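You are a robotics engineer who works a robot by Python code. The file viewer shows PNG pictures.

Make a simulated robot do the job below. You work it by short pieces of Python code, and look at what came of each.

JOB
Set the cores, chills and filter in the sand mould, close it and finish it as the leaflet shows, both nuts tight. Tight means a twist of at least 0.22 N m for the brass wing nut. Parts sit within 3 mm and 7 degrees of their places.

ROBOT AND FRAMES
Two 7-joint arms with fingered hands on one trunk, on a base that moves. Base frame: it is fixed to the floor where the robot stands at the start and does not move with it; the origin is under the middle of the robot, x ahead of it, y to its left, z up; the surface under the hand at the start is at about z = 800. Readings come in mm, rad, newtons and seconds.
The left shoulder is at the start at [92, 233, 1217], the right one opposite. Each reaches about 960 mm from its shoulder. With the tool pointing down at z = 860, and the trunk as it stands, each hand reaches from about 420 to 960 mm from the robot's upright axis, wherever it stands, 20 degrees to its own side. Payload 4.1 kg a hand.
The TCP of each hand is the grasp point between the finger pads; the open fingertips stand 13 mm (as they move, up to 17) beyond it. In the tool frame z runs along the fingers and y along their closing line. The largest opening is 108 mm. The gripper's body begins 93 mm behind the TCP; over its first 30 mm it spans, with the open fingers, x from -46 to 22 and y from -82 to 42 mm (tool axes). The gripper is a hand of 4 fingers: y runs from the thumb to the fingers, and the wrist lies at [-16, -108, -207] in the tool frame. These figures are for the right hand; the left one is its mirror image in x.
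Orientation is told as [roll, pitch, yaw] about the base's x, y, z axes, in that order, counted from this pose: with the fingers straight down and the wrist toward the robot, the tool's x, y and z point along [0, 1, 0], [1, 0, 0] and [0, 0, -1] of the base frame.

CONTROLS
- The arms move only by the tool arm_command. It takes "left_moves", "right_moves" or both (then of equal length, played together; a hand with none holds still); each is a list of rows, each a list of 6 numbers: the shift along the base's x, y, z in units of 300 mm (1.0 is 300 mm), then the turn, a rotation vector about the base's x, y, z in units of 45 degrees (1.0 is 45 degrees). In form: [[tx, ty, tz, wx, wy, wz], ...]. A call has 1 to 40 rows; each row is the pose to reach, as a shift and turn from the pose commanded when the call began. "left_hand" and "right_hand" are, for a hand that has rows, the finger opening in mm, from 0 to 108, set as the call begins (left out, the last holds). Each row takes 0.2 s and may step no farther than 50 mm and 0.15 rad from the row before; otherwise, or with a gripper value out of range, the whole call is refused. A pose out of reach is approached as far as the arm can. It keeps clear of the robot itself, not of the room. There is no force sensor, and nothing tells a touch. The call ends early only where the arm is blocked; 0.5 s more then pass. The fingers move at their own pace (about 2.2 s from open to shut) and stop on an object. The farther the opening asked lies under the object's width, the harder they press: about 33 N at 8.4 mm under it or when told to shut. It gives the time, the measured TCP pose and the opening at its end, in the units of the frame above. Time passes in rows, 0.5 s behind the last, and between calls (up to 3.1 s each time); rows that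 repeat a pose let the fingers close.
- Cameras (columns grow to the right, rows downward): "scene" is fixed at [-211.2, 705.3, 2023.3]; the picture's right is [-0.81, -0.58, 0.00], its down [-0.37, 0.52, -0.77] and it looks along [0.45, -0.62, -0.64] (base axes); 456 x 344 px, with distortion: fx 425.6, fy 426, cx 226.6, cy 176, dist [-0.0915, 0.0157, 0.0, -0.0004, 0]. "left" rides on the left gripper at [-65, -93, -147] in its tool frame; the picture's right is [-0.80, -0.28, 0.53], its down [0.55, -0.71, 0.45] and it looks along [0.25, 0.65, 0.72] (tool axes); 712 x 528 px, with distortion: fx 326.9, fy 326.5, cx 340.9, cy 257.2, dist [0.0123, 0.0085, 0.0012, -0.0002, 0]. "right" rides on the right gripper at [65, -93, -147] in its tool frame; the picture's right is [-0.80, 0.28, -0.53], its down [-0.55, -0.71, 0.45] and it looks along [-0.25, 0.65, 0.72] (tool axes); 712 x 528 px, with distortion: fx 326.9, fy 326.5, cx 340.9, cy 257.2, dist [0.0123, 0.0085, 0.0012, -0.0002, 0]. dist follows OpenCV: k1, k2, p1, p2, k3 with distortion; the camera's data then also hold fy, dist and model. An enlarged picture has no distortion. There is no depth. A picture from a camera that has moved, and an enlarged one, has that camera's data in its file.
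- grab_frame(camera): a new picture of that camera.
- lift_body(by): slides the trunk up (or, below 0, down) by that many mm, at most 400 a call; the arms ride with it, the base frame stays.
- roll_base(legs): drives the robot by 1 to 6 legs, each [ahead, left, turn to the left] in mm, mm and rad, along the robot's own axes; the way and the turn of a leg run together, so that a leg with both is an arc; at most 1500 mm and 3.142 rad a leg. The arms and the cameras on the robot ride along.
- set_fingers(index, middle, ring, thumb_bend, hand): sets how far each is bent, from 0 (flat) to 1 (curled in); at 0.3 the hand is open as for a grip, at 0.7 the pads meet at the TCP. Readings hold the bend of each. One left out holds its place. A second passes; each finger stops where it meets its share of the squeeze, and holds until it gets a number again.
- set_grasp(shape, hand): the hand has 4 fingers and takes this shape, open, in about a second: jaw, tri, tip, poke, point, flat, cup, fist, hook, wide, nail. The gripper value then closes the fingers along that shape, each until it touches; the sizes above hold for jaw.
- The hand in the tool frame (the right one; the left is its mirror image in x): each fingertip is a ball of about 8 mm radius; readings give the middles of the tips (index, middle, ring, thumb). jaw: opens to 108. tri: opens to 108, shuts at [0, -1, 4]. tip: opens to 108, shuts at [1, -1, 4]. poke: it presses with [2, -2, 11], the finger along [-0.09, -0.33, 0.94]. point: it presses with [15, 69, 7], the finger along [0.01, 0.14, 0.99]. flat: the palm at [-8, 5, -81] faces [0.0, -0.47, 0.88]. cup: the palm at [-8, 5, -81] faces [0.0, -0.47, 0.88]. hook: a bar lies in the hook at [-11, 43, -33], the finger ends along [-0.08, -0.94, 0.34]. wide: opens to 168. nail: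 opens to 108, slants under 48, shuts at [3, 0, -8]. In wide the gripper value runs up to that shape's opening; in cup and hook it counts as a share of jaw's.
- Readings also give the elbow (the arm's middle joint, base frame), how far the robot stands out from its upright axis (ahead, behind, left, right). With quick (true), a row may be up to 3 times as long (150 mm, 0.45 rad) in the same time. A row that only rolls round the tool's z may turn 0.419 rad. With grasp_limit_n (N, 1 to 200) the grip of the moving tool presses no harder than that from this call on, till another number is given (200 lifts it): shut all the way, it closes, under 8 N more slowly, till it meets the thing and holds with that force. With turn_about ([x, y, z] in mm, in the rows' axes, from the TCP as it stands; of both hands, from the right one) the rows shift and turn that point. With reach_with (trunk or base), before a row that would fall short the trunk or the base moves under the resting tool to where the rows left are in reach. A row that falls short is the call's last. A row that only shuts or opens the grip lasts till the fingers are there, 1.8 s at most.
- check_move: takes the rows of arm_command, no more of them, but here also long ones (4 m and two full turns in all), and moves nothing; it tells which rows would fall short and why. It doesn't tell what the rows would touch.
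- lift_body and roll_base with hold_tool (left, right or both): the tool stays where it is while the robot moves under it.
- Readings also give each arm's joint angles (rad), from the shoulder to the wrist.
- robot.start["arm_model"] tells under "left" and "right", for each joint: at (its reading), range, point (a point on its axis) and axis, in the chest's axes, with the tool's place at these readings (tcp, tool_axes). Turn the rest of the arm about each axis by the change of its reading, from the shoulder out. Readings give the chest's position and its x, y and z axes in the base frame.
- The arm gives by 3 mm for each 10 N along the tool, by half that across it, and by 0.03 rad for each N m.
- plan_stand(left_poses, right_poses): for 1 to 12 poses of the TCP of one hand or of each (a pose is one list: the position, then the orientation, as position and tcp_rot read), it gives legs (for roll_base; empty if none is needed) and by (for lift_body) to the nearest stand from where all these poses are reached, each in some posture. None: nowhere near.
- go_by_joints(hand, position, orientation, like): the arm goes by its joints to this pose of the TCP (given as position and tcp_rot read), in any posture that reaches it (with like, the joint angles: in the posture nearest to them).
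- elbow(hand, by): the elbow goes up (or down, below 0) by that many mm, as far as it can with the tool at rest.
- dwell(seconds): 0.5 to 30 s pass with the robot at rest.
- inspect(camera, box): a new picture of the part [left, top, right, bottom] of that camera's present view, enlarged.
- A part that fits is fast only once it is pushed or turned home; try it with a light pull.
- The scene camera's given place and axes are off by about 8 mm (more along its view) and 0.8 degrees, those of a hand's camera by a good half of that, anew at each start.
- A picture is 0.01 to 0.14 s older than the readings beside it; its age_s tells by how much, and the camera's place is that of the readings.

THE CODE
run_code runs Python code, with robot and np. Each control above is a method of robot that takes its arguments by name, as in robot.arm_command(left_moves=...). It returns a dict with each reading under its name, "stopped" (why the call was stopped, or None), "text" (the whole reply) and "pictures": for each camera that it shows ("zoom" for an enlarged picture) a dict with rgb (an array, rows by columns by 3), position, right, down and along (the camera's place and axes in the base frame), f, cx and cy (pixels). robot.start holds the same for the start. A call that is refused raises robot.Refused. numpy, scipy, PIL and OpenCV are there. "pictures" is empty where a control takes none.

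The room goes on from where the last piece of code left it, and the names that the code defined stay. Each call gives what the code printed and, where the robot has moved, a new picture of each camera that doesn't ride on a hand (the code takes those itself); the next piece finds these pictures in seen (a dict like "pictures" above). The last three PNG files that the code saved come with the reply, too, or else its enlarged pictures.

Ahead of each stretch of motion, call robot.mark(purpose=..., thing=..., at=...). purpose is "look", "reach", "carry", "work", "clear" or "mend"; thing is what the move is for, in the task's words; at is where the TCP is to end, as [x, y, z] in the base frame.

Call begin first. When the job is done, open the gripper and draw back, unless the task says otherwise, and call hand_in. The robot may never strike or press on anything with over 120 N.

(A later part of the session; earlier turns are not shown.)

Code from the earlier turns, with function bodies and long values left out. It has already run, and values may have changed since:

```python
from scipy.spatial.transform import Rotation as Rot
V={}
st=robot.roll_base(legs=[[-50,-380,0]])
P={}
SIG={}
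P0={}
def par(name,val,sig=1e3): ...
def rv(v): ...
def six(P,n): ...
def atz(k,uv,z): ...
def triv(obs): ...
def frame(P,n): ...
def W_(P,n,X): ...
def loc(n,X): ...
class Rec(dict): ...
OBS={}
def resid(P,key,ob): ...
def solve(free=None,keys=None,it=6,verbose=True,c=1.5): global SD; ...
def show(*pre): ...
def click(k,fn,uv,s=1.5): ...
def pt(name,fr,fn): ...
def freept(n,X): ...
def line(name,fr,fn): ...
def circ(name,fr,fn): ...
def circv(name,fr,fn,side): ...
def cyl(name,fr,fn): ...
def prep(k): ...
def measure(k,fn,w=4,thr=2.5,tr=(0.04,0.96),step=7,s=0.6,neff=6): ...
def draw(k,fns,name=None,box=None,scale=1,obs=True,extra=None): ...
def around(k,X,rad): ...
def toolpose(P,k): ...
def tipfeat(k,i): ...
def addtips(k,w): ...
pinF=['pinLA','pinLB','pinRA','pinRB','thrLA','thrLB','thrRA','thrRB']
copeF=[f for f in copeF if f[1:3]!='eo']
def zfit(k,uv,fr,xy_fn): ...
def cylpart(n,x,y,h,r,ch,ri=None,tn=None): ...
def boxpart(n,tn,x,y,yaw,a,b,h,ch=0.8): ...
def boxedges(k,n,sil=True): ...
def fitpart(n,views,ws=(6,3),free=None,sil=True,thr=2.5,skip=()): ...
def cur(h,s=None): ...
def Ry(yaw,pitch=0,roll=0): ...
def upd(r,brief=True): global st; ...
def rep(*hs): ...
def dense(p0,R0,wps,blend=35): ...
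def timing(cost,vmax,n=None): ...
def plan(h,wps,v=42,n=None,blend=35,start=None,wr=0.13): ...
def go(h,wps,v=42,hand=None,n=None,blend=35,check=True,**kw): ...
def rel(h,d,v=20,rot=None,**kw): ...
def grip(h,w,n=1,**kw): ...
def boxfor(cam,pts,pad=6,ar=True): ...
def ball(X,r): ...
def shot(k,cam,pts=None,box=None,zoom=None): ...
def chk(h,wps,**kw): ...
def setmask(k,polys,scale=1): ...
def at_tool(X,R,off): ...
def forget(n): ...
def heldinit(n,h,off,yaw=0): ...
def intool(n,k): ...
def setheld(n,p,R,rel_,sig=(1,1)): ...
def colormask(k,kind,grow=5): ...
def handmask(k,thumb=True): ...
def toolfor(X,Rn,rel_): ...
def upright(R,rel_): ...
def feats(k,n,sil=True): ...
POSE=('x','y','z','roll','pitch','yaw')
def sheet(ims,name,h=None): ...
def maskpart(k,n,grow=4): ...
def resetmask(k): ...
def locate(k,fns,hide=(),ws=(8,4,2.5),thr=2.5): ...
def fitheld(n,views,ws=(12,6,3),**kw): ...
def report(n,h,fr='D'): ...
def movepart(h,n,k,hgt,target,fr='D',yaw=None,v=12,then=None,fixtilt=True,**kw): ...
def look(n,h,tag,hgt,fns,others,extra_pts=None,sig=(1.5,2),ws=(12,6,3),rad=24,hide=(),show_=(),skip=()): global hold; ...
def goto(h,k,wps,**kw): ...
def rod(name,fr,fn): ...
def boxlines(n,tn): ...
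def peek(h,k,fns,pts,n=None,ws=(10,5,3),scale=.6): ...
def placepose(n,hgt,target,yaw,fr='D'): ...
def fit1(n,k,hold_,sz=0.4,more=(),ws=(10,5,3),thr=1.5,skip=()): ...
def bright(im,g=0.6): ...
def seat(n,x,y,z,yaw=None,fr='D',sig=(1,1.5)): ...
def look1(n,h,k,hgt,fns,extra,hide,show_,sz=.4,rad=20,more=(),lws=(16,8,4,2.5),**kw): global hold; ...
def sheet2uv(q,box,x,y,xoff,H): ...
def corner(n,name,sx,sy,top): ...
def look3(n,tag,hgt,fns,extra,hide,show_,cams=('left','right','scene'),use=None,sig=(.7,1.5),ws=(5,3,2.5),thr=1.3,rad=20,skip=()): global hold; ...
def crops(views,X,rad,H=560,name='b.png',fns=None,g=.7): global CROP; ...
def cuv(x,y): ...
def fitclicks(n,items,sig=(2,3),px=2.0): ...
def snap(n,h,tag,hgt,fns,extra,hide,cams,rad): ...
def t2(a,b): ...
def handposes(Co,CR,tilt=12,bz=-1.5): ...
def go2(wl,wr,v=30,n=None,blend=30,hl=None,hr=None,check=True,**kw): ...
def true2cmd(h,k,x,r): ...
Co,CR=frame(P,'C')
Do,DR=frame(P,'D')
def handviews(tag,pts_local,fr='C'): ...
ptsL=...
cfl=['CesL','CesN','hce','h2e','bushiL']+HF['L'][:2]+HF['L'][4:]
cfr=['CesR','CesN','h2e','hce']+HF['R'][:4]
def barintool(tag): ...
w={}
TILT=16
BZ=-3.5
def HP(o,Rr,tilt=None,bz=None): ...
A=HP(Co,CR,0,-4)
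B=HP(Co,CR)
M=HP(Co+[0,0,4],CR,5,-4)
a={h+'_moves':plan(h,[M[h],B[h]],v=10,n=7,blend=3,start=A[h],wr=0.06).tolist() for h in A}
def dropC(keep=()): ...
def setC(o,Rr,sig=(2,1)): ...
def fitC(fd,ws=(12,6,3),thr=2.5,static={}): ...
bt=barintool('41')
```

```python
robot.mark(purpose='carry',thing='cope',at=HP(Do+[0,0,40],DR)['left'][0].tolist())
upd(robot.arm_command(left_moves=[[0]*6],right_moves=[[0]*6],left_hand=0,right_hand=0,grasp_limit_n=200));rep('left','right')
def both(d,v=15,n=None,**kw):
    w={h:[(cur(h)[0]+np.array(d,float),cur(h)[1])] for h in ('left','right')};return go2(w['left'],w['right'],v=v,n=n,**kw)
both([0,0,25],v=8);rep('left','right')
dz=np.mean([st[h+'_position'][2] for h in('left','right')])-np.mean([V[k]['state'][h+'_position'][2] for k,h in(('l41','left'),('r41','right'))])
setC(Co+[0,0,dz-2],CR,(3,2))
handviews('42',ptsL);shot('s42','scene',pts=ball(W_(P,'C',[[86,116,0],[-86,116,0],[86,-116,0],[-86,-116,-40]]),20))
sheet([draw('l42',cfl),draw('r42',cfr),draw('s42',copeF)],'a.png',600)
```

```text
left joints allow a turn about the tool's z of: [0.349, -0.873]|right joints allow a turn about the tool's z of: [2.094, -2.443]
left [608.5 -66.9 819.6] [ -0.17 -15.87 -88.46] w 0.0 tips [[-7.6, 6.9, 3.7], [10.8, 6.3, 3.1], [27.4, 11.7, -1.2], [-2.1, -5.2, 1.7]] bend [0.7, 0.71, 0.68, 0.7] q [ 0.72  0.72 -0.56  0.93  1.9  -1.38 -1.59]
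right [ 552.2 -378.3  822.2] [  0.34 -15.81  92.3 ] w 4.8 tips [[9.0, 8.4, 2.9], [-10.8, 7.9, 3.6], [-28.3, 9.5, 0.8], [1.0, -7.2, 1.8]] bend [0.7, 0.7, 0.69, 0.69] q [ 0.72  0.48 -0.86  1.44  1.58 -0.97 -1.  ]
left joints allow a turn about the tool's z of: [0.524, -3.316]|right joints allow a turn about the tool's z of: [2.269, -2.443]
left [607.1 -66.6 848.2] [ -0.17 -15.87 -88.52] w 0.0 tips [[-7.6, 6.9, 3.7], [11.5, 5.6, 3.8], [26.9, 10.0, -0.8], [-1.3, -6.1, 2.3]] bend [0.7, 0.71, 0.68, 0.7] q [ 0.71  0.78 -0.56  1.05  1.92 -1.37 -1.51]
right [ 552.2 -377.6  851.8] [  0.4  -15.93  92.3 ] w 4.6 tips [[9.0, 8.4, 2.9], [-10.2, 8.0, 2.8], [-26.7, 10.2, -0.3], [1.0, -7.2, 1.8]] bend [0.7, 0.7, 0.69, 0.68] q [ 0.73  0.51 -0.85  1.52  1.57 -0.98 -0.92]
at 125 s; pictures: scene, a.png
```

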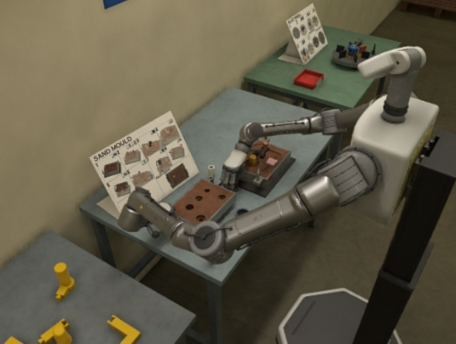

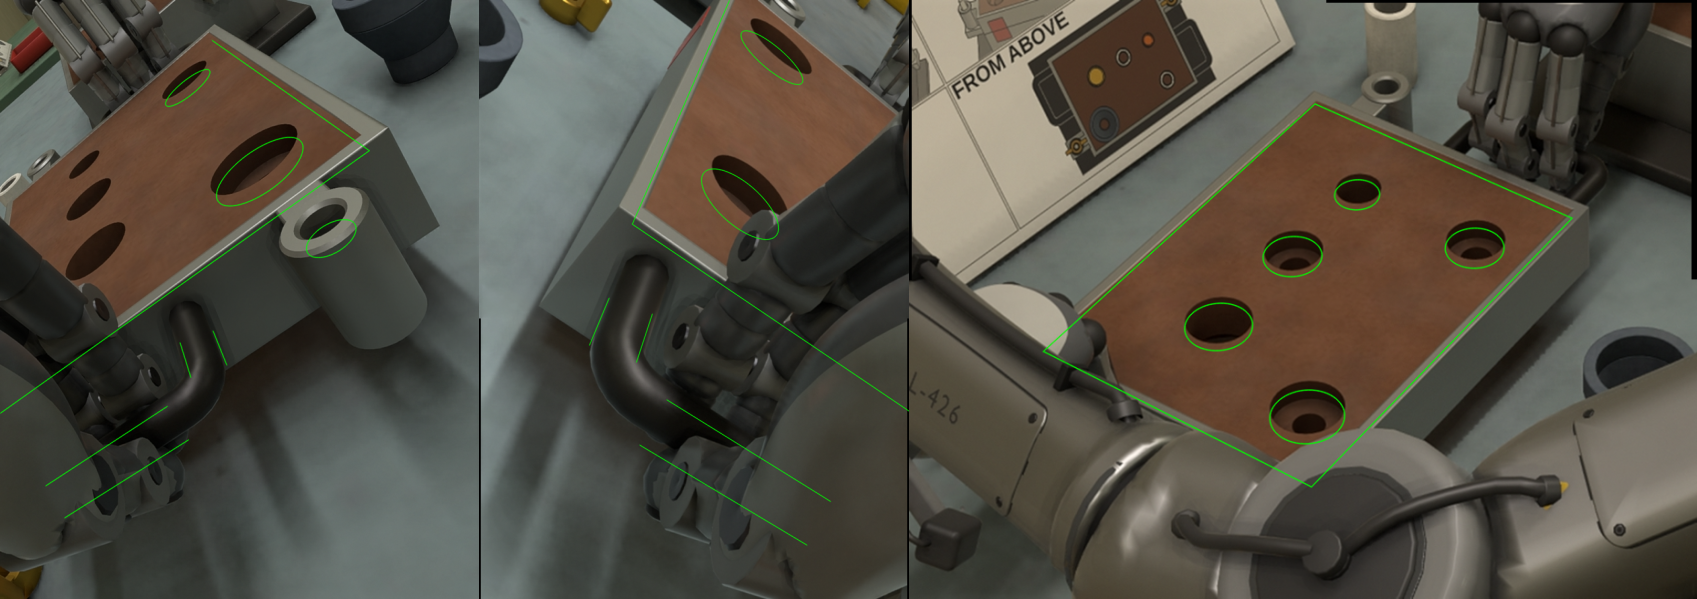

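```python
setC(Co+[0,0,dz+2],CR,(3,2))
cfl2=cfl+['h1e','hoe','hye'];cfs=['CesR','CesN','CesF','h1e','hoe','h2e','hye','hce']
fitC({'l42':cfl2,'r42':cfr,'s42':cfs},ws=(20,10,5,3));bt=barintool('42')
def copemove(tag,targets):
    """way points of both hands that take the cope (as fitted in the views of tag) through the target poses"""
    o,Rr=frame(P,'C');w={}
    for h in ('left','right'):
        pt_,Rt=toolpose(P,h[0]+tag);p,R=cur(h);w[h]=[]
        for To,TR in targets:
            dR=TR@Rr.T;w[h].append((p+(To+dR@(pt_-o)-pt_),dR@R))
    return w
o,Rr=frame(P,'C');Do,DR=frame(P,'D')
w=copemove('42',[(np.array([o[0]-5,o[1],Do[2]+40+88]),Rr),(Do+[0,0,40+88],DR),(Do+[0,0,40+70],DR)])
n=max(len(plan(h,w[h],30,blend=35)) for h in w);a={h+'_moves':plan(h,w[h],30,n,35).tolist() for h in w}
print(n,robot.check_move(**a)['text']);print(w['left'][-1][0],w['right'][-1][0])
sheet([draw('l42',cfl2),draw('r42',cfr)],'a.png',450)
```

```text
l42 med 0.31 [ 0.34 -1.07  0.56] [0.23 1.15 0.36]
r42 med 0.44 [-0.02  0.98 -0.61] [-0.92  0.07  0.18]
s42 med 0.69
C. x 587.30(0.17)  y -223.11(0.21)  z 868.74(0.25)  yaw 1.82(0.03)  roll 0.22(0.03)  pitch 1.41(0.05)
left bar in tool [ 6.98  1.78 -7.81] rot [-0.13 -1.25 -0.32]
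right bar in tool [-8.01  0.26 -7.58] rot [-0.38 -1.06  0.57]
20 every row is in reach
left fingertips at the last pose, as now bent (base frame): [[548.0, -442.0, 961.0], [566.0, -439.0, 961.0], [582.0, -442.0, 967.0], [553.0, -429.0, 959.0]]
right fingertips at the last pose, as now bent (base frame): [[500.0, -738.0, 963.0], [519.0, -737.0, 964.0], [536.0, -734.0, 967.0], [510.0, -752.0, 960.0]]
[ 554.93 -433.23  961.91] [ 510.68 -745.98  965.34]
at 125 s; pictures: scene, a.png
```

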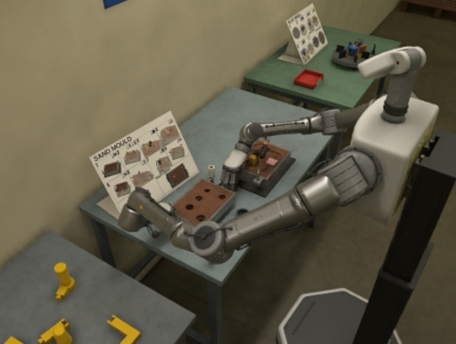

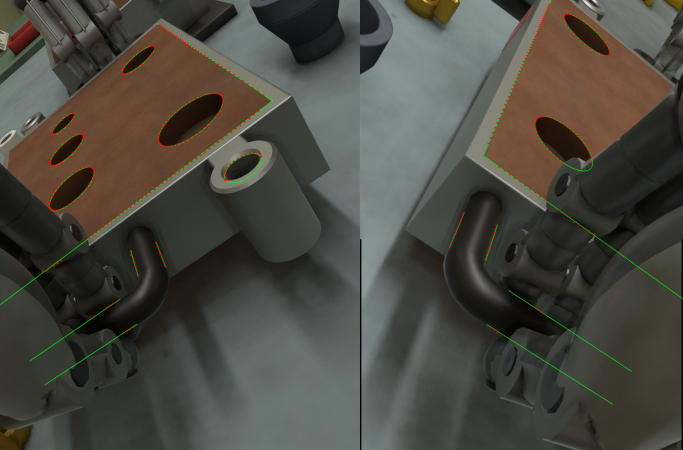

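```python
go2(w['left'],w['right'],v=27,blend=35);rep('left','right')
setC(Do+[0,0,110],DR,(4,2))
for nm,(A_,B_) in dict(N=((-86,-112),(-86,112)),L=((-82,116),(82,116)),R=((-82,-116),(82,-116))).items():
    line('Cb'+nm,'C',lambda P,A_=A_,B_=B_:[[A_[0],A_[1],-P['m.cb']],[B_[0],B_[1],-P['m.cb']]])
par('m.cb',39.5,1)
for s_,sg in (('L',1),('R',-1)):
    cyl('bs'+s_,'C',lambda P,sg=sg:[-sg*P['m.pinx'],sg*P['m.piny'],-36,-5,P['bush.R']])
    circv('bb'+s_,'C',lambda P,sg=sg:[-sg*P['m.pinx'],sg*P['m.piny'],-P['bush.h'],P['bush.R']],-1)
par('bush.h',39,1);P0['bush.R']=P['bush.R']=12.8;SIG['bush.R']=.5
def copeviews(tag,zoom=3.2):
    shot('l'+tag,'left',pts=np.vstack([ball(W_(P,'C',ptsL['left']),14),ball(W_(P,'D',[[-55,138,0],[-86,116,-10],[-10,116,-10]]),22)]),zoom=zoom)
    shot('r'+tag,'right',pts=np.vstack([ball(W_(P,'C',ptsL['right']),14),ball(W_(P,'D',[[-86,-116,-10],[-86,20,0],[20,-116,0]]),18)]),zoom=zoom)
    shot('s'+tag,'scene',pts=np.vstack([ball(W_(P,'C',[[86,140,0],[-86,140,0],[86,-140,0],[-86,-116,0]]),14),ball(W_(P,'D',[[86,116,-20],[-86,140,-20],[-86,-116,-20]]),14)]))
copeviews('43')
allC=copeF+['bsLA','bsLB','bbL','bushiL','bushiR','CbN','CbL','CbR'];allD=['DesN','DesL','DesR','DesF']+pinF
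sheet([draw(k,allC+allD,obs=False) for k in('l43','r43')],'a.png',760);draw('s43',allC+allD,'b.png')
```

```text
left joints allow a turn about the tool's z of: [2.793, -2.269]|right joints allow a turn about the tool's z of: [3.665, -2.094]
left [ 555.1 -435.5  963.5] [  1.15 -16.04 -86.69] w 0.5 tips [[-9.0, 5.8, 3.8], [11.4, 4.8, 2.7], [27.8, 10.8, -0.6], [-1.8, -4.9, 1.4]] bend [0.71, 0.71, 0.69, 0.69] q [ 0.85  0.55 -0.88  1.76  1.38 -0.92 -0.46]
right [ 510.3 -747.7  963. ] [ -1.2  -15.99  94.6 ] w 5.0 tips [[9.0, 7.3, 3.0], [-9.7, 6.9, 1.6], [-26.7, 9.5, 0.4], [1.7, -7.4, 1.4]] bend [0.71, 0.71, 0.7, 0.68] q [ 0.52  1.1  -0.41  1.55  2.09 -1.44 -1.36]
at 131 s; pictures: scene, a.png, b.png
```

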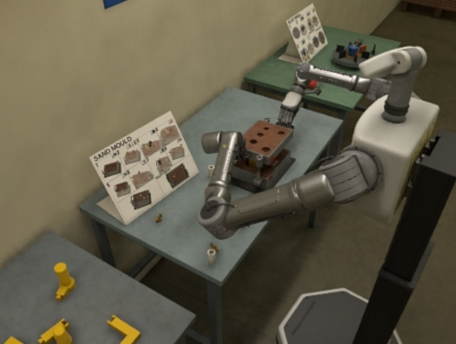

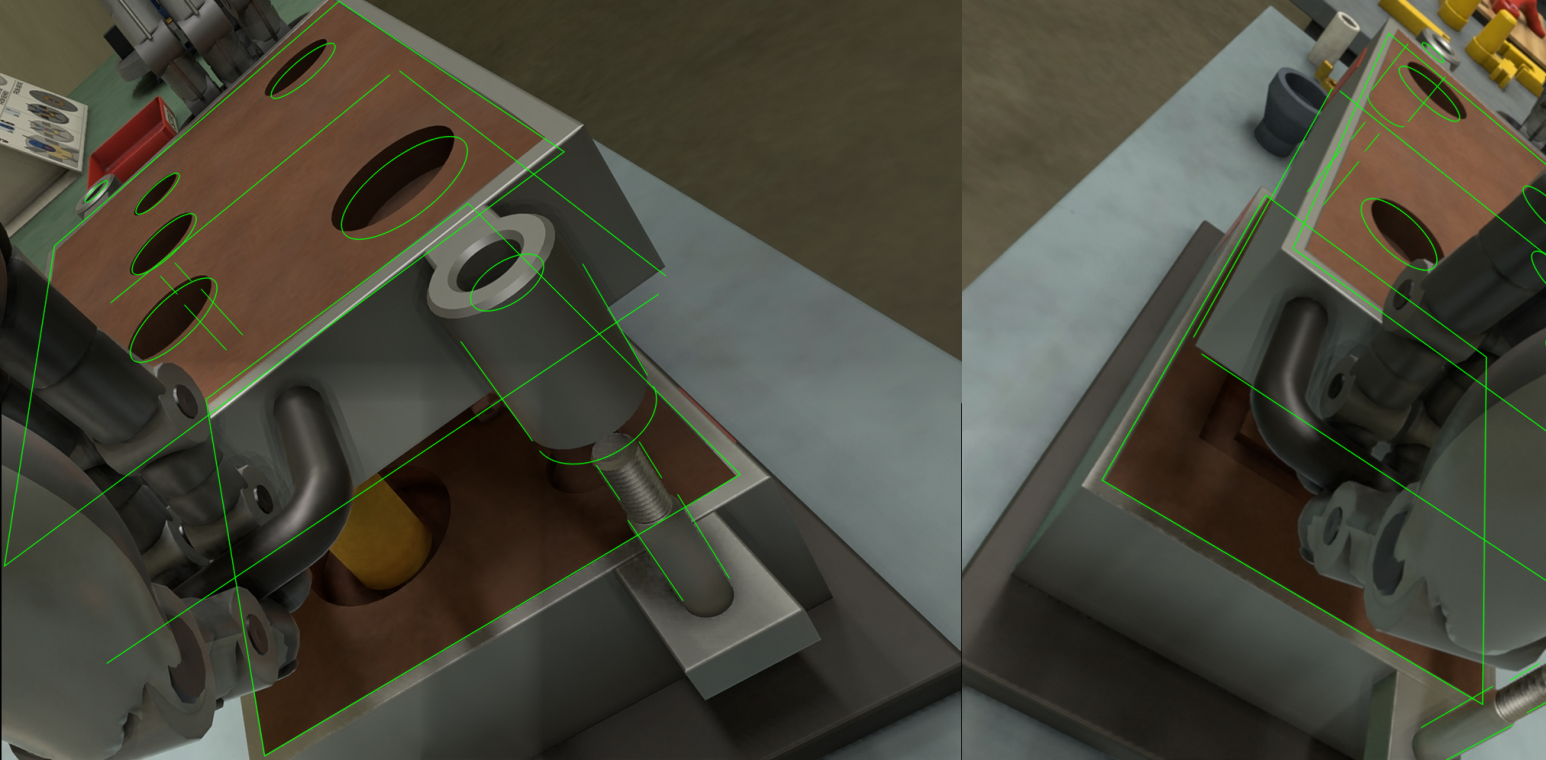

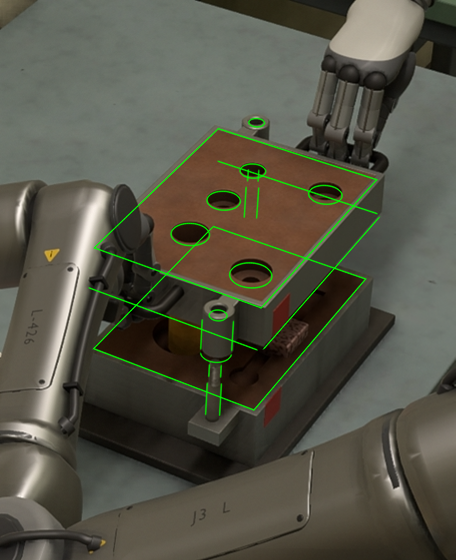

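```python
line('DesLn','D',lambda P:[[-78,P['m.l'],0],[60,P['m.l'],0]]);line('DesRn','D',lambda P:[[-78,-P['m.l'],0],[20,-P['m.l'],0]]);line('DesNr','D',lambda P:[[-P['m.w'],-108,0],[-P['m.w'],60,0]]);line('DesNl','D',lambda P:[[-P['m.w'],108,0],[-P['m.w'],75,0]])
for s_,sg in (('L',1),('R',-1)): circv('pinb'+s_,'D',lambda P,sg=sg:[-sg*P['m.pinx'],sg*P['m.piny'],P['pin.z0'],P['pin.r']],-1)
par('pin.z0',0,.5)
def copeviews(tag,zoom=3.2):
    shot('l'+tag,'left',pts=np.vstack([ball(W_(P,'C',ptsL['left']),14),ball(W_(P,'D',[[-55,138,0],[-86,116,-10],[40,116,0]]),22)]),zoom=zoom)
    shot('r'+tag,'right',pts=np.vstack([ball(W_(P,'C',ptsL['right']),14),ball(W_(P,'D',[[-86,-116,-10],[-86,20,0],[20,-116,0],[55,-138,0],[55,-138,40]]),18)]),zoom=zoom)
    shot('s'+tag,'scene',pts=np.vstack([ball(W_(P,'C',[[86,140,0],[-86,140,0],[86,-140,0],[-86,-116,0]]),14),ball(W_(P,'D',[[86,116,-20],[-86,140,-20],[-86,-116,-20]]),14)]))
shot('r43','right',pts=np.vstack([ball(W_(P,'C',ptsL['right']),14),ball(W_(P,'D',[[-86,-116,-10],[-86,20,0],[20,-116,0],[55,-138,0],[55,-138,40]]),18)]),zoom=3.2)
# first guess from the grip
gl,gr=[toolpose(P,k) for k in('l43','r43')]
bl=gl[0]+gl[1]@bt['left'];br=gr[0]+gr[1]@bt['right'];print('bars',loc('D',bl),loc('D',br))
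setC((bl+br)/2+[0,0,11.6],rv([0,np.radians(1.0),0])@DR,(3,2))
FL=['CesL','CesN','hce','h2e','h1e','hoe','hye','bsLA','bsLB'];FR=['CesR','CesN','h2e','hce'];FS=['CesR','CesN','CesF','h1e','hoe','h2e','hye','hce','bushiL','bushiR']
SL=['DesLn','DesNl','pinLA','pinLB','thrLA','thrLB'];SR=['DesRn','DesNr','pinRA','pinRB']
def fitcope(tag,SL=SL,SR=SR,ws=(22,12,6,3)):
    fitC({'l'+tag:FL,'r'+tag:FR,'s'+tag:FS},ws=ws,static={'l'+tag:SL,'r'+tag:SR})
    for s_,sg in (('L',1),('R',-1)):
        print(s_,'bush foot off pin',loc('D',W_(P,'C',[-sg*P['m.pinx'],sg*P['m.piny'],-39.5]))-[-sg*P['m.pinx'],sg*P['m.piny'],0])
    sheet([draw('l'+tag,FL+SL+['bbL']),draw('r'+tag,FR+SR)],'a.png',620)
fitcope('43');bt=barintool('43')
```

```text
bars [ 32.82 152.78  98.09] [ -30.98 -156.38   98.42]
l43 med 0.34 [-0.54 -0.36  0.47] [1.54 1.03 1.17]
r43 med 0.26 [-0.52  0.19 -0.1 ] [-1.43  0.87  0.75]
s43 med 0.6
C. x 540.94(0.07)  y -592.11(0.14)  z 983.48(0.10)  yaw 4.00(0.03)  roll 0.30(0.04)  pitch 1.85(0.05)
L bush foot off pin [-0.89 -1.81 74.23]
R bush foot off pin [ 0.03 -1.38 68.65]
left bar in tool [ 7.07  1.53 -9.1 ] rot [-0.27 -2.91 -0.27]
right bar in tool [-8.23 -0.08 -8.84] rot [-0.28 -2.99  0.38]
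at 131 s; pictures: a.png
```

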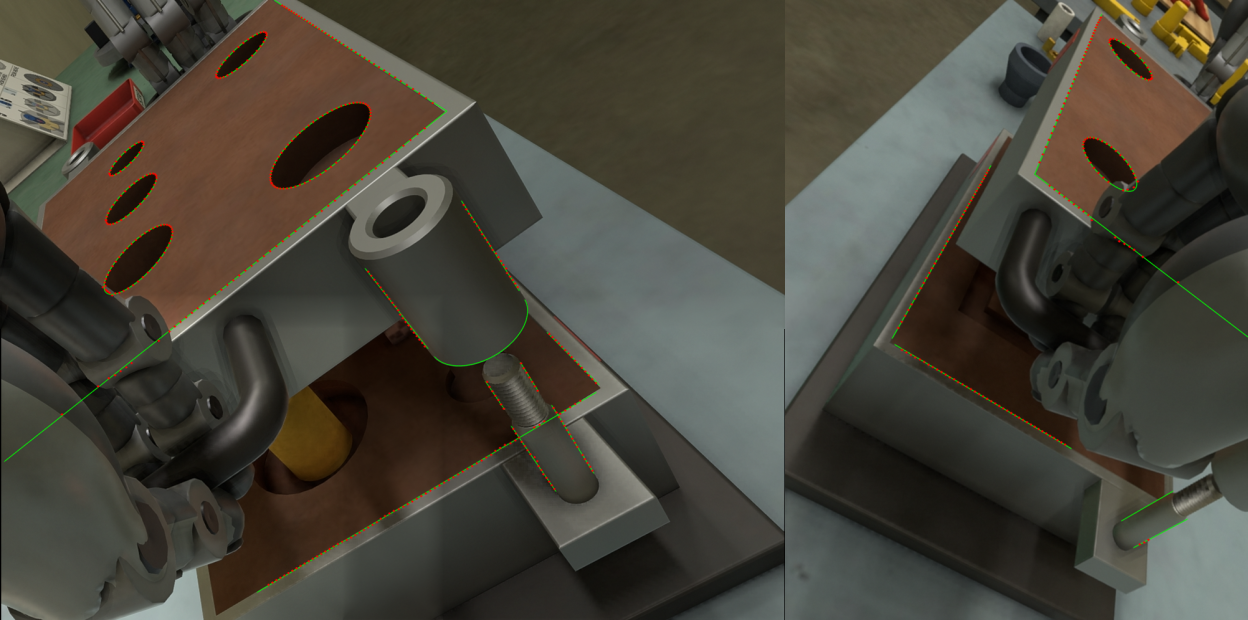

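```python
Do,DR=frame(P,'D')
w=copemove('43',[(Do+[0,0,39.5+64.5],DR)]);go2(w['left'],w['right'],v=5,check=False);rep('left','right')
setC(Do+[0,0,104],DR,(3,2));copeviews('44');fitcope('44');bt=barintool('44')
```

```text
left joints allow a turn about the tool's z of: [2.967, -2.269]|right joints allow a turn about the tool's z of: [1.047, -2.094]
left [ 556.9 -434.9  954.2] [  3.21 -16.56 -87.55] w 0.5 tips [[-9.0, 5.8, 3.8], [11.4, 4.8, 2.7], [26.5, 11.0, -1.1], [-1.8, -4.9, 1.4]] bend [0.71, 0.71, 0.69, 0.69] q [ 0.83  0.55 -0.89  1.77  1.35 -0.89 -0.49]
right [ 508.9 -746.1  954.8] [ -2.86 -15.3   94.77] w 5.0 tips [[9.0, 7.3, 3.0], [-9.7, 6.9, 1.6], [-27.1, 10.0, 0.3], [1.5, -5.5, 1.7]] bend [0.71, 0.71, 0.69, 0.68] q [ 0.5   1.1  -0.41  1.57  2.07 -1.4  -1.38]
l44 med 0.35 [-0.47  0.04  0.08] [1.33 1.16 1.88]
r44 med 0.36 [ 0.25 -0.41  0.63] [-0.52 -0.08  0.9 ]
s44 med 0.54
C. x 539.41(0.07)  y -590.15(0.14)  z 976.73(0.11)  yaw 3.89(0.03)  roll 0.11(0.04)  pitch 0.19(0.05)
L bush foot off pin [-0.95  0.16 65.15]
R bush foot off pin [-0.44  0.36 64.2 ]
left bar in tool [ 6.93  1.67 -9.05] rot [-0.42 -3.23 -0.45]
right bar in tool [-8.34 -0.02 -8.97] rot [-0.5  -3.07  0.03]
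at 132 s; pictures: scene, a.png
```

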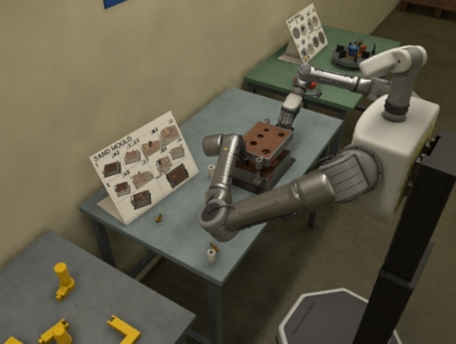

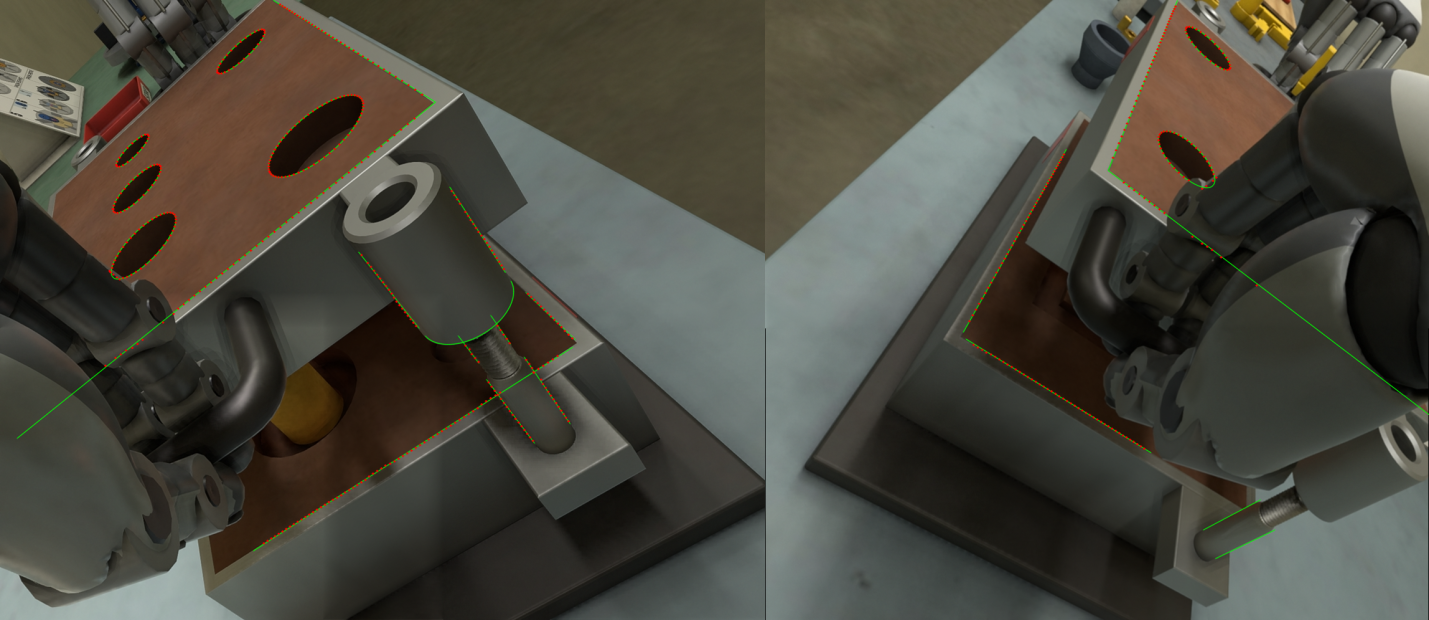

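```python
w=copemove('44',[(Do+[0,0,39.5+61],DR),(Do+[0,0,39.5+45],DR)]);go2(w['left'],w['right'],v=5,blend=2,check=False);rep('left','right')
setC(Do+[0,0,84.5],DR,(3,2));copeviews('45');fitcope('45',SL=SL[:4]);bt=barintool('45')
```

```text
left joints allow a turn about the tool's z of: [2.967, -2.094]|right joints allow a turn about the tool's z of: [1.047, -2.094]
left [ 555.  -434.4  935.3] [  3.21 -16.56 -87.55] w 0.1 tips [[-10.1, 6.6, 4.0], [11.4, 4.8, 2.7], [26.5, 11.0, -1.1], [-1.8, -4.9, 1.4]] bend [0.7, 0.71, 0.69, 0.7] q [ 0.81  0.54 -0.9   1.74  1.35 -0.87 -0.53]
right [ 508.1 -744.8  937. ] [ -3.32 -15.24  95.4 ] w 3.5 tips [[6.9, 7.9, 2.3], [-9.3, 6.8, 3.1], [-27.1, 10.3, -0.7], [2.4, -5.9, 2.9]] bend [0.71, 0.71, 0.7, 0.69] q [ 0.48  1.08 -0.42  1.55  2.04 -1.39 -1.42]
l45 med 0.41 [-0.44 -0.35  0.21] [ 2.14  1.08 -0.12]
r45 med 0.34 [ 0.25  0.31 -0.69] [-3.26 -0.21  0.83]
s45 med 0.74
C. x 539.09(0.07)  y -588.79(0.14)  z 957.65(0.10)  yaw 3.92(0.03)  roll -0.05(0.04)  pitch -0.56(0.06)
L bush foot off pin [-0.75  1.35 44.85]
R bush foot off pin [-0.1   1.62 46.35]
left bar in tool [ 6.74  1.38 -9.57] rot [-0.23 -2.53 -0.5 ]
right bar in tool [-8.76  1.34 -7.77] rot [-0.45 -2.7   0.44]
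at 134 s; pictures: scene, a.png
```

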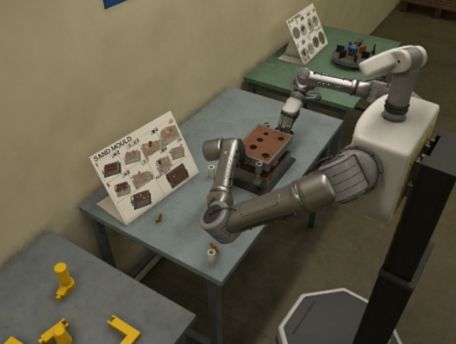

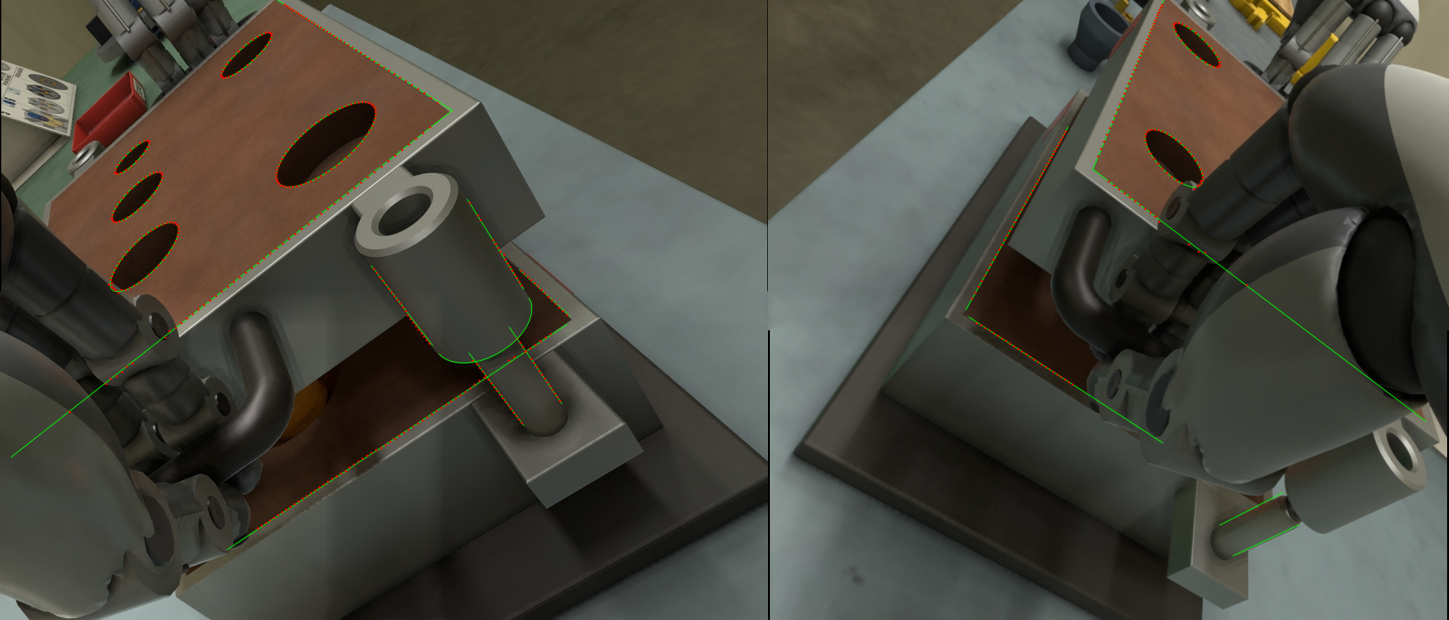

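```python
w=copemove('45',[(Do+[0,0,39.5+45.6],DR),(Do+[0,0,39.5+36],DR)]);go2(w['left'],w['right'],v=3,blend=1,check=False);rep('left','right')
setC(Do+[0,0,75.5],DR,(3,2));copeviews('46');fitcope('46',SL=SL[:4]);bt=barintool('46')
```

```text
left joints allow a turn about the tool's z of: [2.793, -2.094]|right joints allow a turn about the tool's z of: [1.047, -2.094]
left [ 557.7 -435.9  925.4] [  2.98 -16.44 -87.72] w 0.2 tips [[-9.0, 5.6, 4.1], [10.7, 4.3, 3.2], [26.5, 11.0, -1.1], [-1.8, -4.9, 1.4]] bend [0.71, 0.71, 0.69, 0.69] q [ 0.81  0.52 -0.91  1.71  1.35 -0.87 -0.56]
right [ 509.9 -746.5  927.4] [ -2.69 -15.58  94.94] w 3.5 tips [[6.9, 7.9, 2.3], [-10.3, 7.5, 3.3], [-27.1, 10.3, -0.7], [2.4, -5.9, 2.9]] bend [0.71, 0.71, 0.69, 0.69] q [ 0.49  1.06 -0.43  1.52  2.04 -1.4  -1.43]
l46 med 0.3 [-0.85  0.29 -0.26] [1.84 1.37 0.79]
r46 med 0.18 [-0.27  0.08 -0.41] [-1.92 -0.22  1.22]
s46 med 0.61
C. x 540.98(0.06)  y -590.88(0.13)  z 947.60(0.10)  yaw 3.85(0.03)  roll 0.25(0.04)  pitch 0.59(0.06)
L bush foot off pin [ 0.41 -0.52 36.8 ]
R bush foot off pin [ 0.69 -0.4  34.3 ]
left bar in tool [ 6.86  1.79 -9.63] rot [-0.48 -3.4  -0.61]
right bar in tool [-8.8   1.13 -8.08] rot [-0.64 -3.23  0.28]
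at 136 s; pictures: scene, a.png
```

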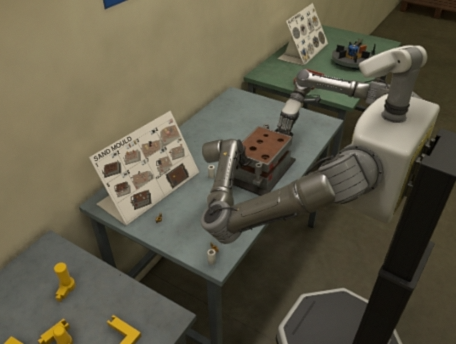

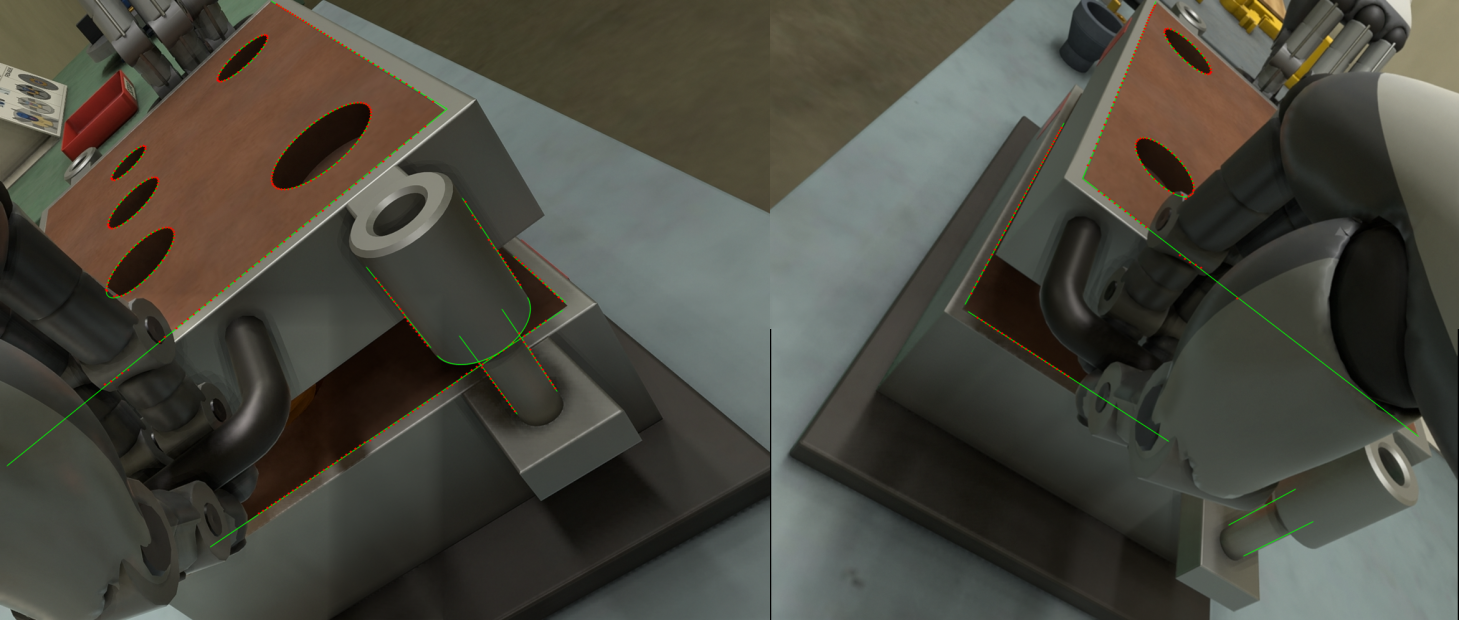

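```python
o,Rr=frame(P,'C');Rh=rv(0.65*Rot.from_matrix(DR@Rr.T).as_rotvec())@Rr
oh=Do+0.3*(o-Do)*[1,1,0]
w=copemove('46',[(oh+[0,0,39.5+29],Rh),(oh+[0,0,39.5+15],Rh)]);go2(w['left'],w['right'],v=5,blend=2,check=False);rep('left','right')
setC(Do+[0,0,54.5],DR,(3,2));copeviews('47')
line('DesLm','D',lambda P:[[-40,P['m.l'],0],[10,P['m.l'],0]])
cyl('pinL0','D',lambda P:[-P['m.pinx'],P['m.piny'],1,8,P['pin.r']])
fitcope('47',SL=['pinL0A','pinL0B'],SR=['DesNr']);bt=barintool('47')
```

```text
left joints allow a turn about the tool's z of: [2.793, -1.92]|right joints allow a turn about the tool's z of: [1.047, -2.094]
left [ 556.8 -434.5  904.5] [  3.04 -16.67 -87.83] w 0.0 tips [[-9.0, 5.6, 4.1], [8.9, 4.6, 2.5], [26.5, 11.0, -1.1], [-1.8, -4.9, 1.4]] bend [0.7, 0.71, 0.69, 0.7] q [ 0.78  0.51 -0.92  1.68  1.36 -0.85 -0.6 ]
right [ 510.3 -746.1  907. ] [ -3.15 -15.18  94.77] w 2.8 tips [[10.7, 6.9, 3.4], [-10.3, 7.5, 3.3], [-27.1, 10.3, -0.7], [2.2, -6.3, 1.3]] bend [0.71, 0.71, 0.69, 0.69] q [ 0.48  1.04 -0.44  1.5   2.02 -1.38 -1.46]
l47 med 0.27 [-0.79  0.43 -0.26] [ 1.93  1.43 -0.18]
r47 med 0.34 [-0.32 -0.2  -0.6 ] [-1.69  0.01  0.96]
s47 med 0.65
C. x 540.28(0.10)  y -590.21(0.19)  z 927.72(0.16)  yaw 3.67(0.03)  roll -0.05(0.04)  pitch 0.39(0.06)
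L bush foot off pin [ 0.29  0.15 15.98]
R bush foot off pin [-0.26 -0.08 15.36]
left bar in tool [ 6.69  1.63 -9.86] rot [-0.38 -3.37 -0.52]
right bar in tool [-8.5   1.17 -8.51] rot [-0.59 -3.4   0.32]
at 138 s; pictures: scene, a.png
```

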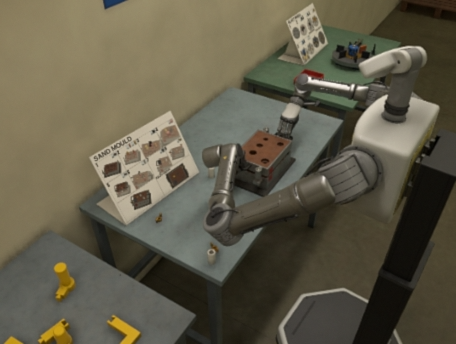

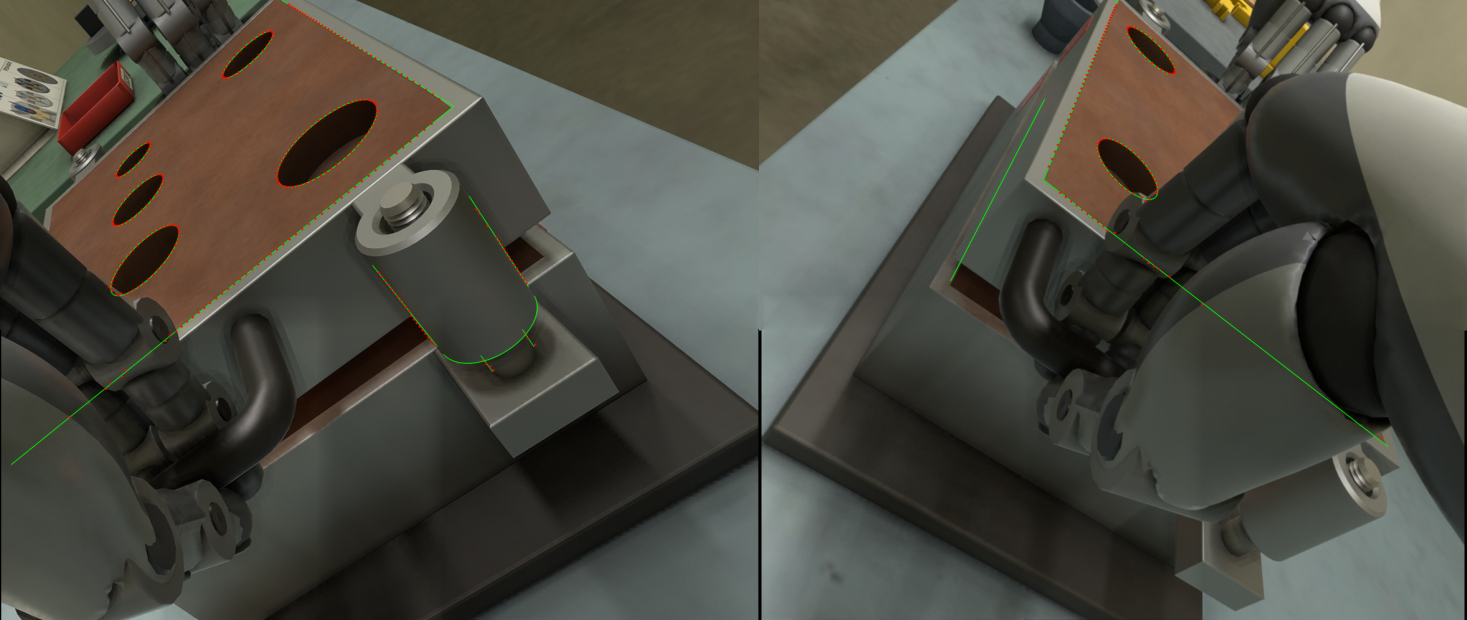

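```python
both([0,0,-16.8],v=4,check=False);rep('left','right')
setC(Do+[0,0,40],DR,(2,1));copeviews('48')
fitC({'l48':FL,'r48':FR,'s48':FS},ws=(14,6,3));print(loc('D',frame(P,'C')[0]));bt=barintool('48')
sheet([bright(draw('l48',FL,obs=False)),bright(draw('r48',FR,obs=False))],'a.png',620)
```

```text
left joints allow a turn about the tool's z of: [2.793, -1.745]|right joints allow a turn about the tool's z of: [1.047, -1.92]
left [ 556.4 -434.2  889.3] [  3.15 -16.79 -87.78] w 0.0 tips [[-9.0, 5.6, 4.1], [8.1, 3.9, 2.7], [26.5, 11.0, -1.1], [-1.8, -4.1, 0.5]] bend [0.71, 0.71, 0.69, 0.7] q [ 0.77  0.5  -0.92  1.65  1.37 -0.83 -0.64]
right [ 510.  -747.8  889.7] [ -3.32 -15.07  94.77] w 2.3 tips [[6.8, 7.6, 3.1], [-9.4, 6.2, 1.3], [-27.1, 10.3, -0.7], [1.5, -5.4, 0.8]] bend [0.71, 0.71, 0.7, 0.7] q [ 0.47  1.02 -0.45  1.48  2.   -1.37 -1.49]
l48 med 0.28 [ 0.69 -0.85  0.22] [1.37 0.45 0.87]
r48 med 0.22 [-0.75  0.28  0.  ] [-1.07  0.38  1.47]
s48 med 0.54
C. x 539.88(0.16)  y -590.10(0.27)  z 912.82(0.23)  yaw 3.62(0.04)  roll -0.12(0.04)  pitch -0.01(0.06)
[-0.1   0.19 40.27]
left bar in tool [  6.65   1.81 -10.08] rot [-0.44 -3.07 -0.46]
right bar in tool [ -8.33   1.73 -10.29] rot [-0.54 -3.29  0.28]
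at 140 s; pictures: scene, a.png
```

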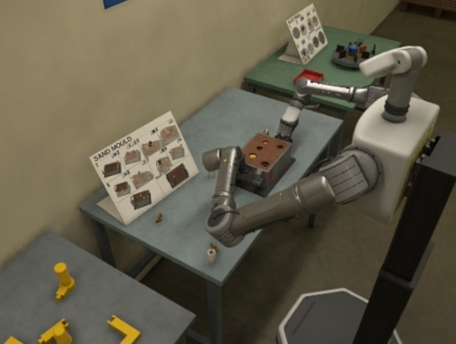

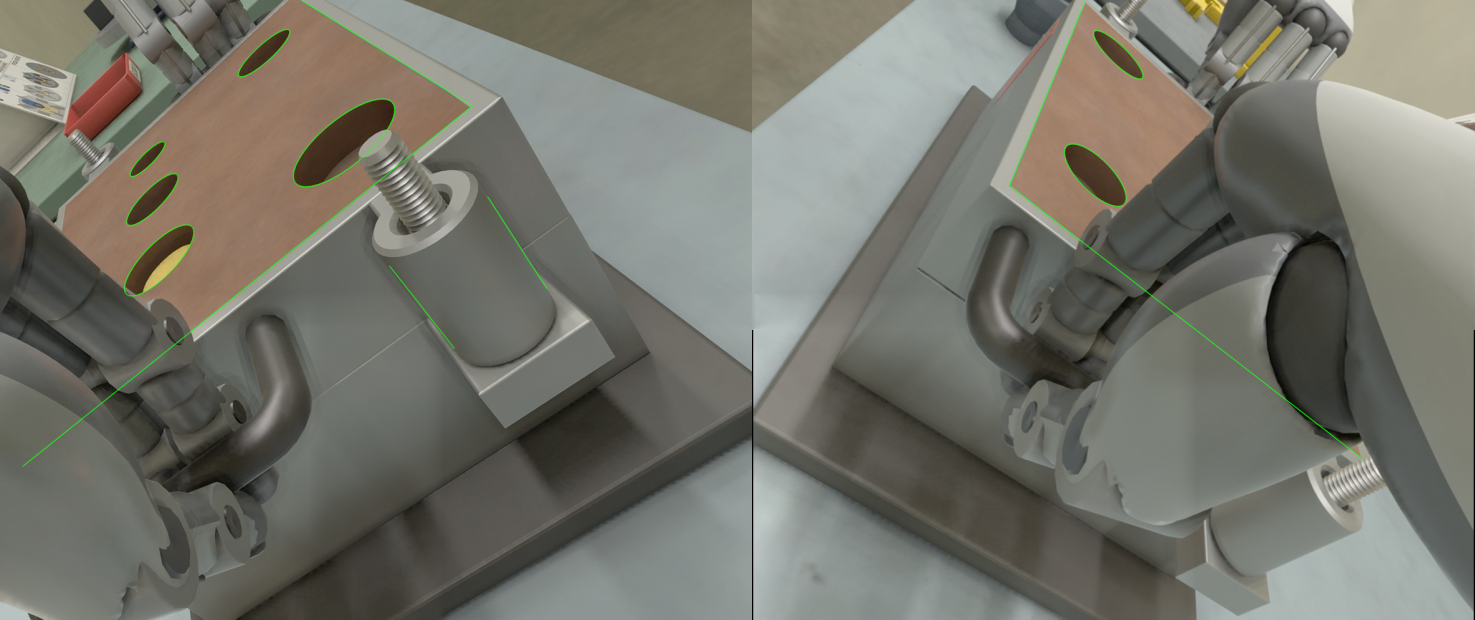

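```python
robot.mark(purpose='clear',thing='cope',at=[556,-410,985])
w={}
for h,L in (('left',100),('right',135)):
    p,R=cur(h);w[h]=[(p+R@[0,1.2,-8],R),(p+R@[0,1.5,-30],R),(p+R@[0,1.5,-L],R)]
a={}
for h in w:
    r1=plan(h,w[h][:2],v=9,n=6,blend=2);p,R=cur(h);r2=plan(h,w[h][2:],v=30,n=6,start=w[h][1]);r2[:,:3]+=r1[-1,:3]
    a[h+'_moves']=np.vstack([np.zeros((2,6)),r1,r2]).tolist()
print([len(v) for v in a.values()],robot.check_move(**a)['text'].split('\n')[0])
upd(robot.arm_command(**a,left_hand=17,right_hand=17));rep('left','right')
P0['C.z']=P['C.z'];setC(*frame(P,'C'),(1,.5))
shot('l49','left',pts=ball(W_(P,'C',[[86,116,0],[-86,140,0],[86,-140,20],[-86,-116,0]]),14),zoom=3.2)
shot('r49','right',pts=ball(W_(P,'C',[[50,116,0],[-86,140,20],[20,-116,0],[-86,-116,-40]]),14),zoom=3.6)
shot('s49','scene',pts=ball(W_(P,'C',[[86,140,0],[-86,140,-40],[86,-140,20],[-86,-116,-40]]),14))
fitC({'l49':FL,'r49':FR+['h1e','hoe'],'s49':FS[:-2]},ws=(10,5,3));print(loc('D',frame(P,'C')[0]))
sheet([bright(draw(k,[],obs=False),.8) for k in('l49','r49','s49')],'a.png',620)
```

```text
[14, 14] every row is in reach
left joints allow a turn about the tool's z of: [2.967, -2.269]|right joints allow a turn about the tool's z of: [1.047, -2.094]
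left [ 550.6 -404.2  983.4] [  3.15 -16.79 -87.66] w 18.6 tips [[-8.6, 15.8, 3.6], [9.4, 15.6, 4.9], [27.0, 15.9, 0.4], [0.1, -17.1, 3.1]] bend [0.65, 0.64, 0.64, 0.63] q [ 0.83  0.62 -0.84  1.84  1.4  -0.93 -0.49]
right [ 504.1 -780.3 1022.3] [ -3.32 -15.07  94.42] w 18.6 tips [[8.2, 15.8, 4.1], [-9.6, 15.4, 3.9], [-27.4, 16.8, -0.8], [0.4, -17.1, 3.4]] bend [0.64, 0.64, 0.64, 0.63] q [ 0.52  1.21 -0.35  1.57  2.16 -1.47 -1.36]
l49 med 0.37 [-0.74 -1.06  0.41] [ 0.17  1.38 -0.66]
r49 med 0.34 [ 0.14  0.35 -0.29] [-1.59 -0.59 -0.27]
s49 med 0.56
C. x 539.73(0.17)  y -589.84(0.28)  z 912.74(0.24)  yaw 3.52(0.04)  roll 0.00(0.05)  pitch 0.05(0.06)
[-0.24  0.46 40.18]
at 145 s; pictures: scene, a.png
```

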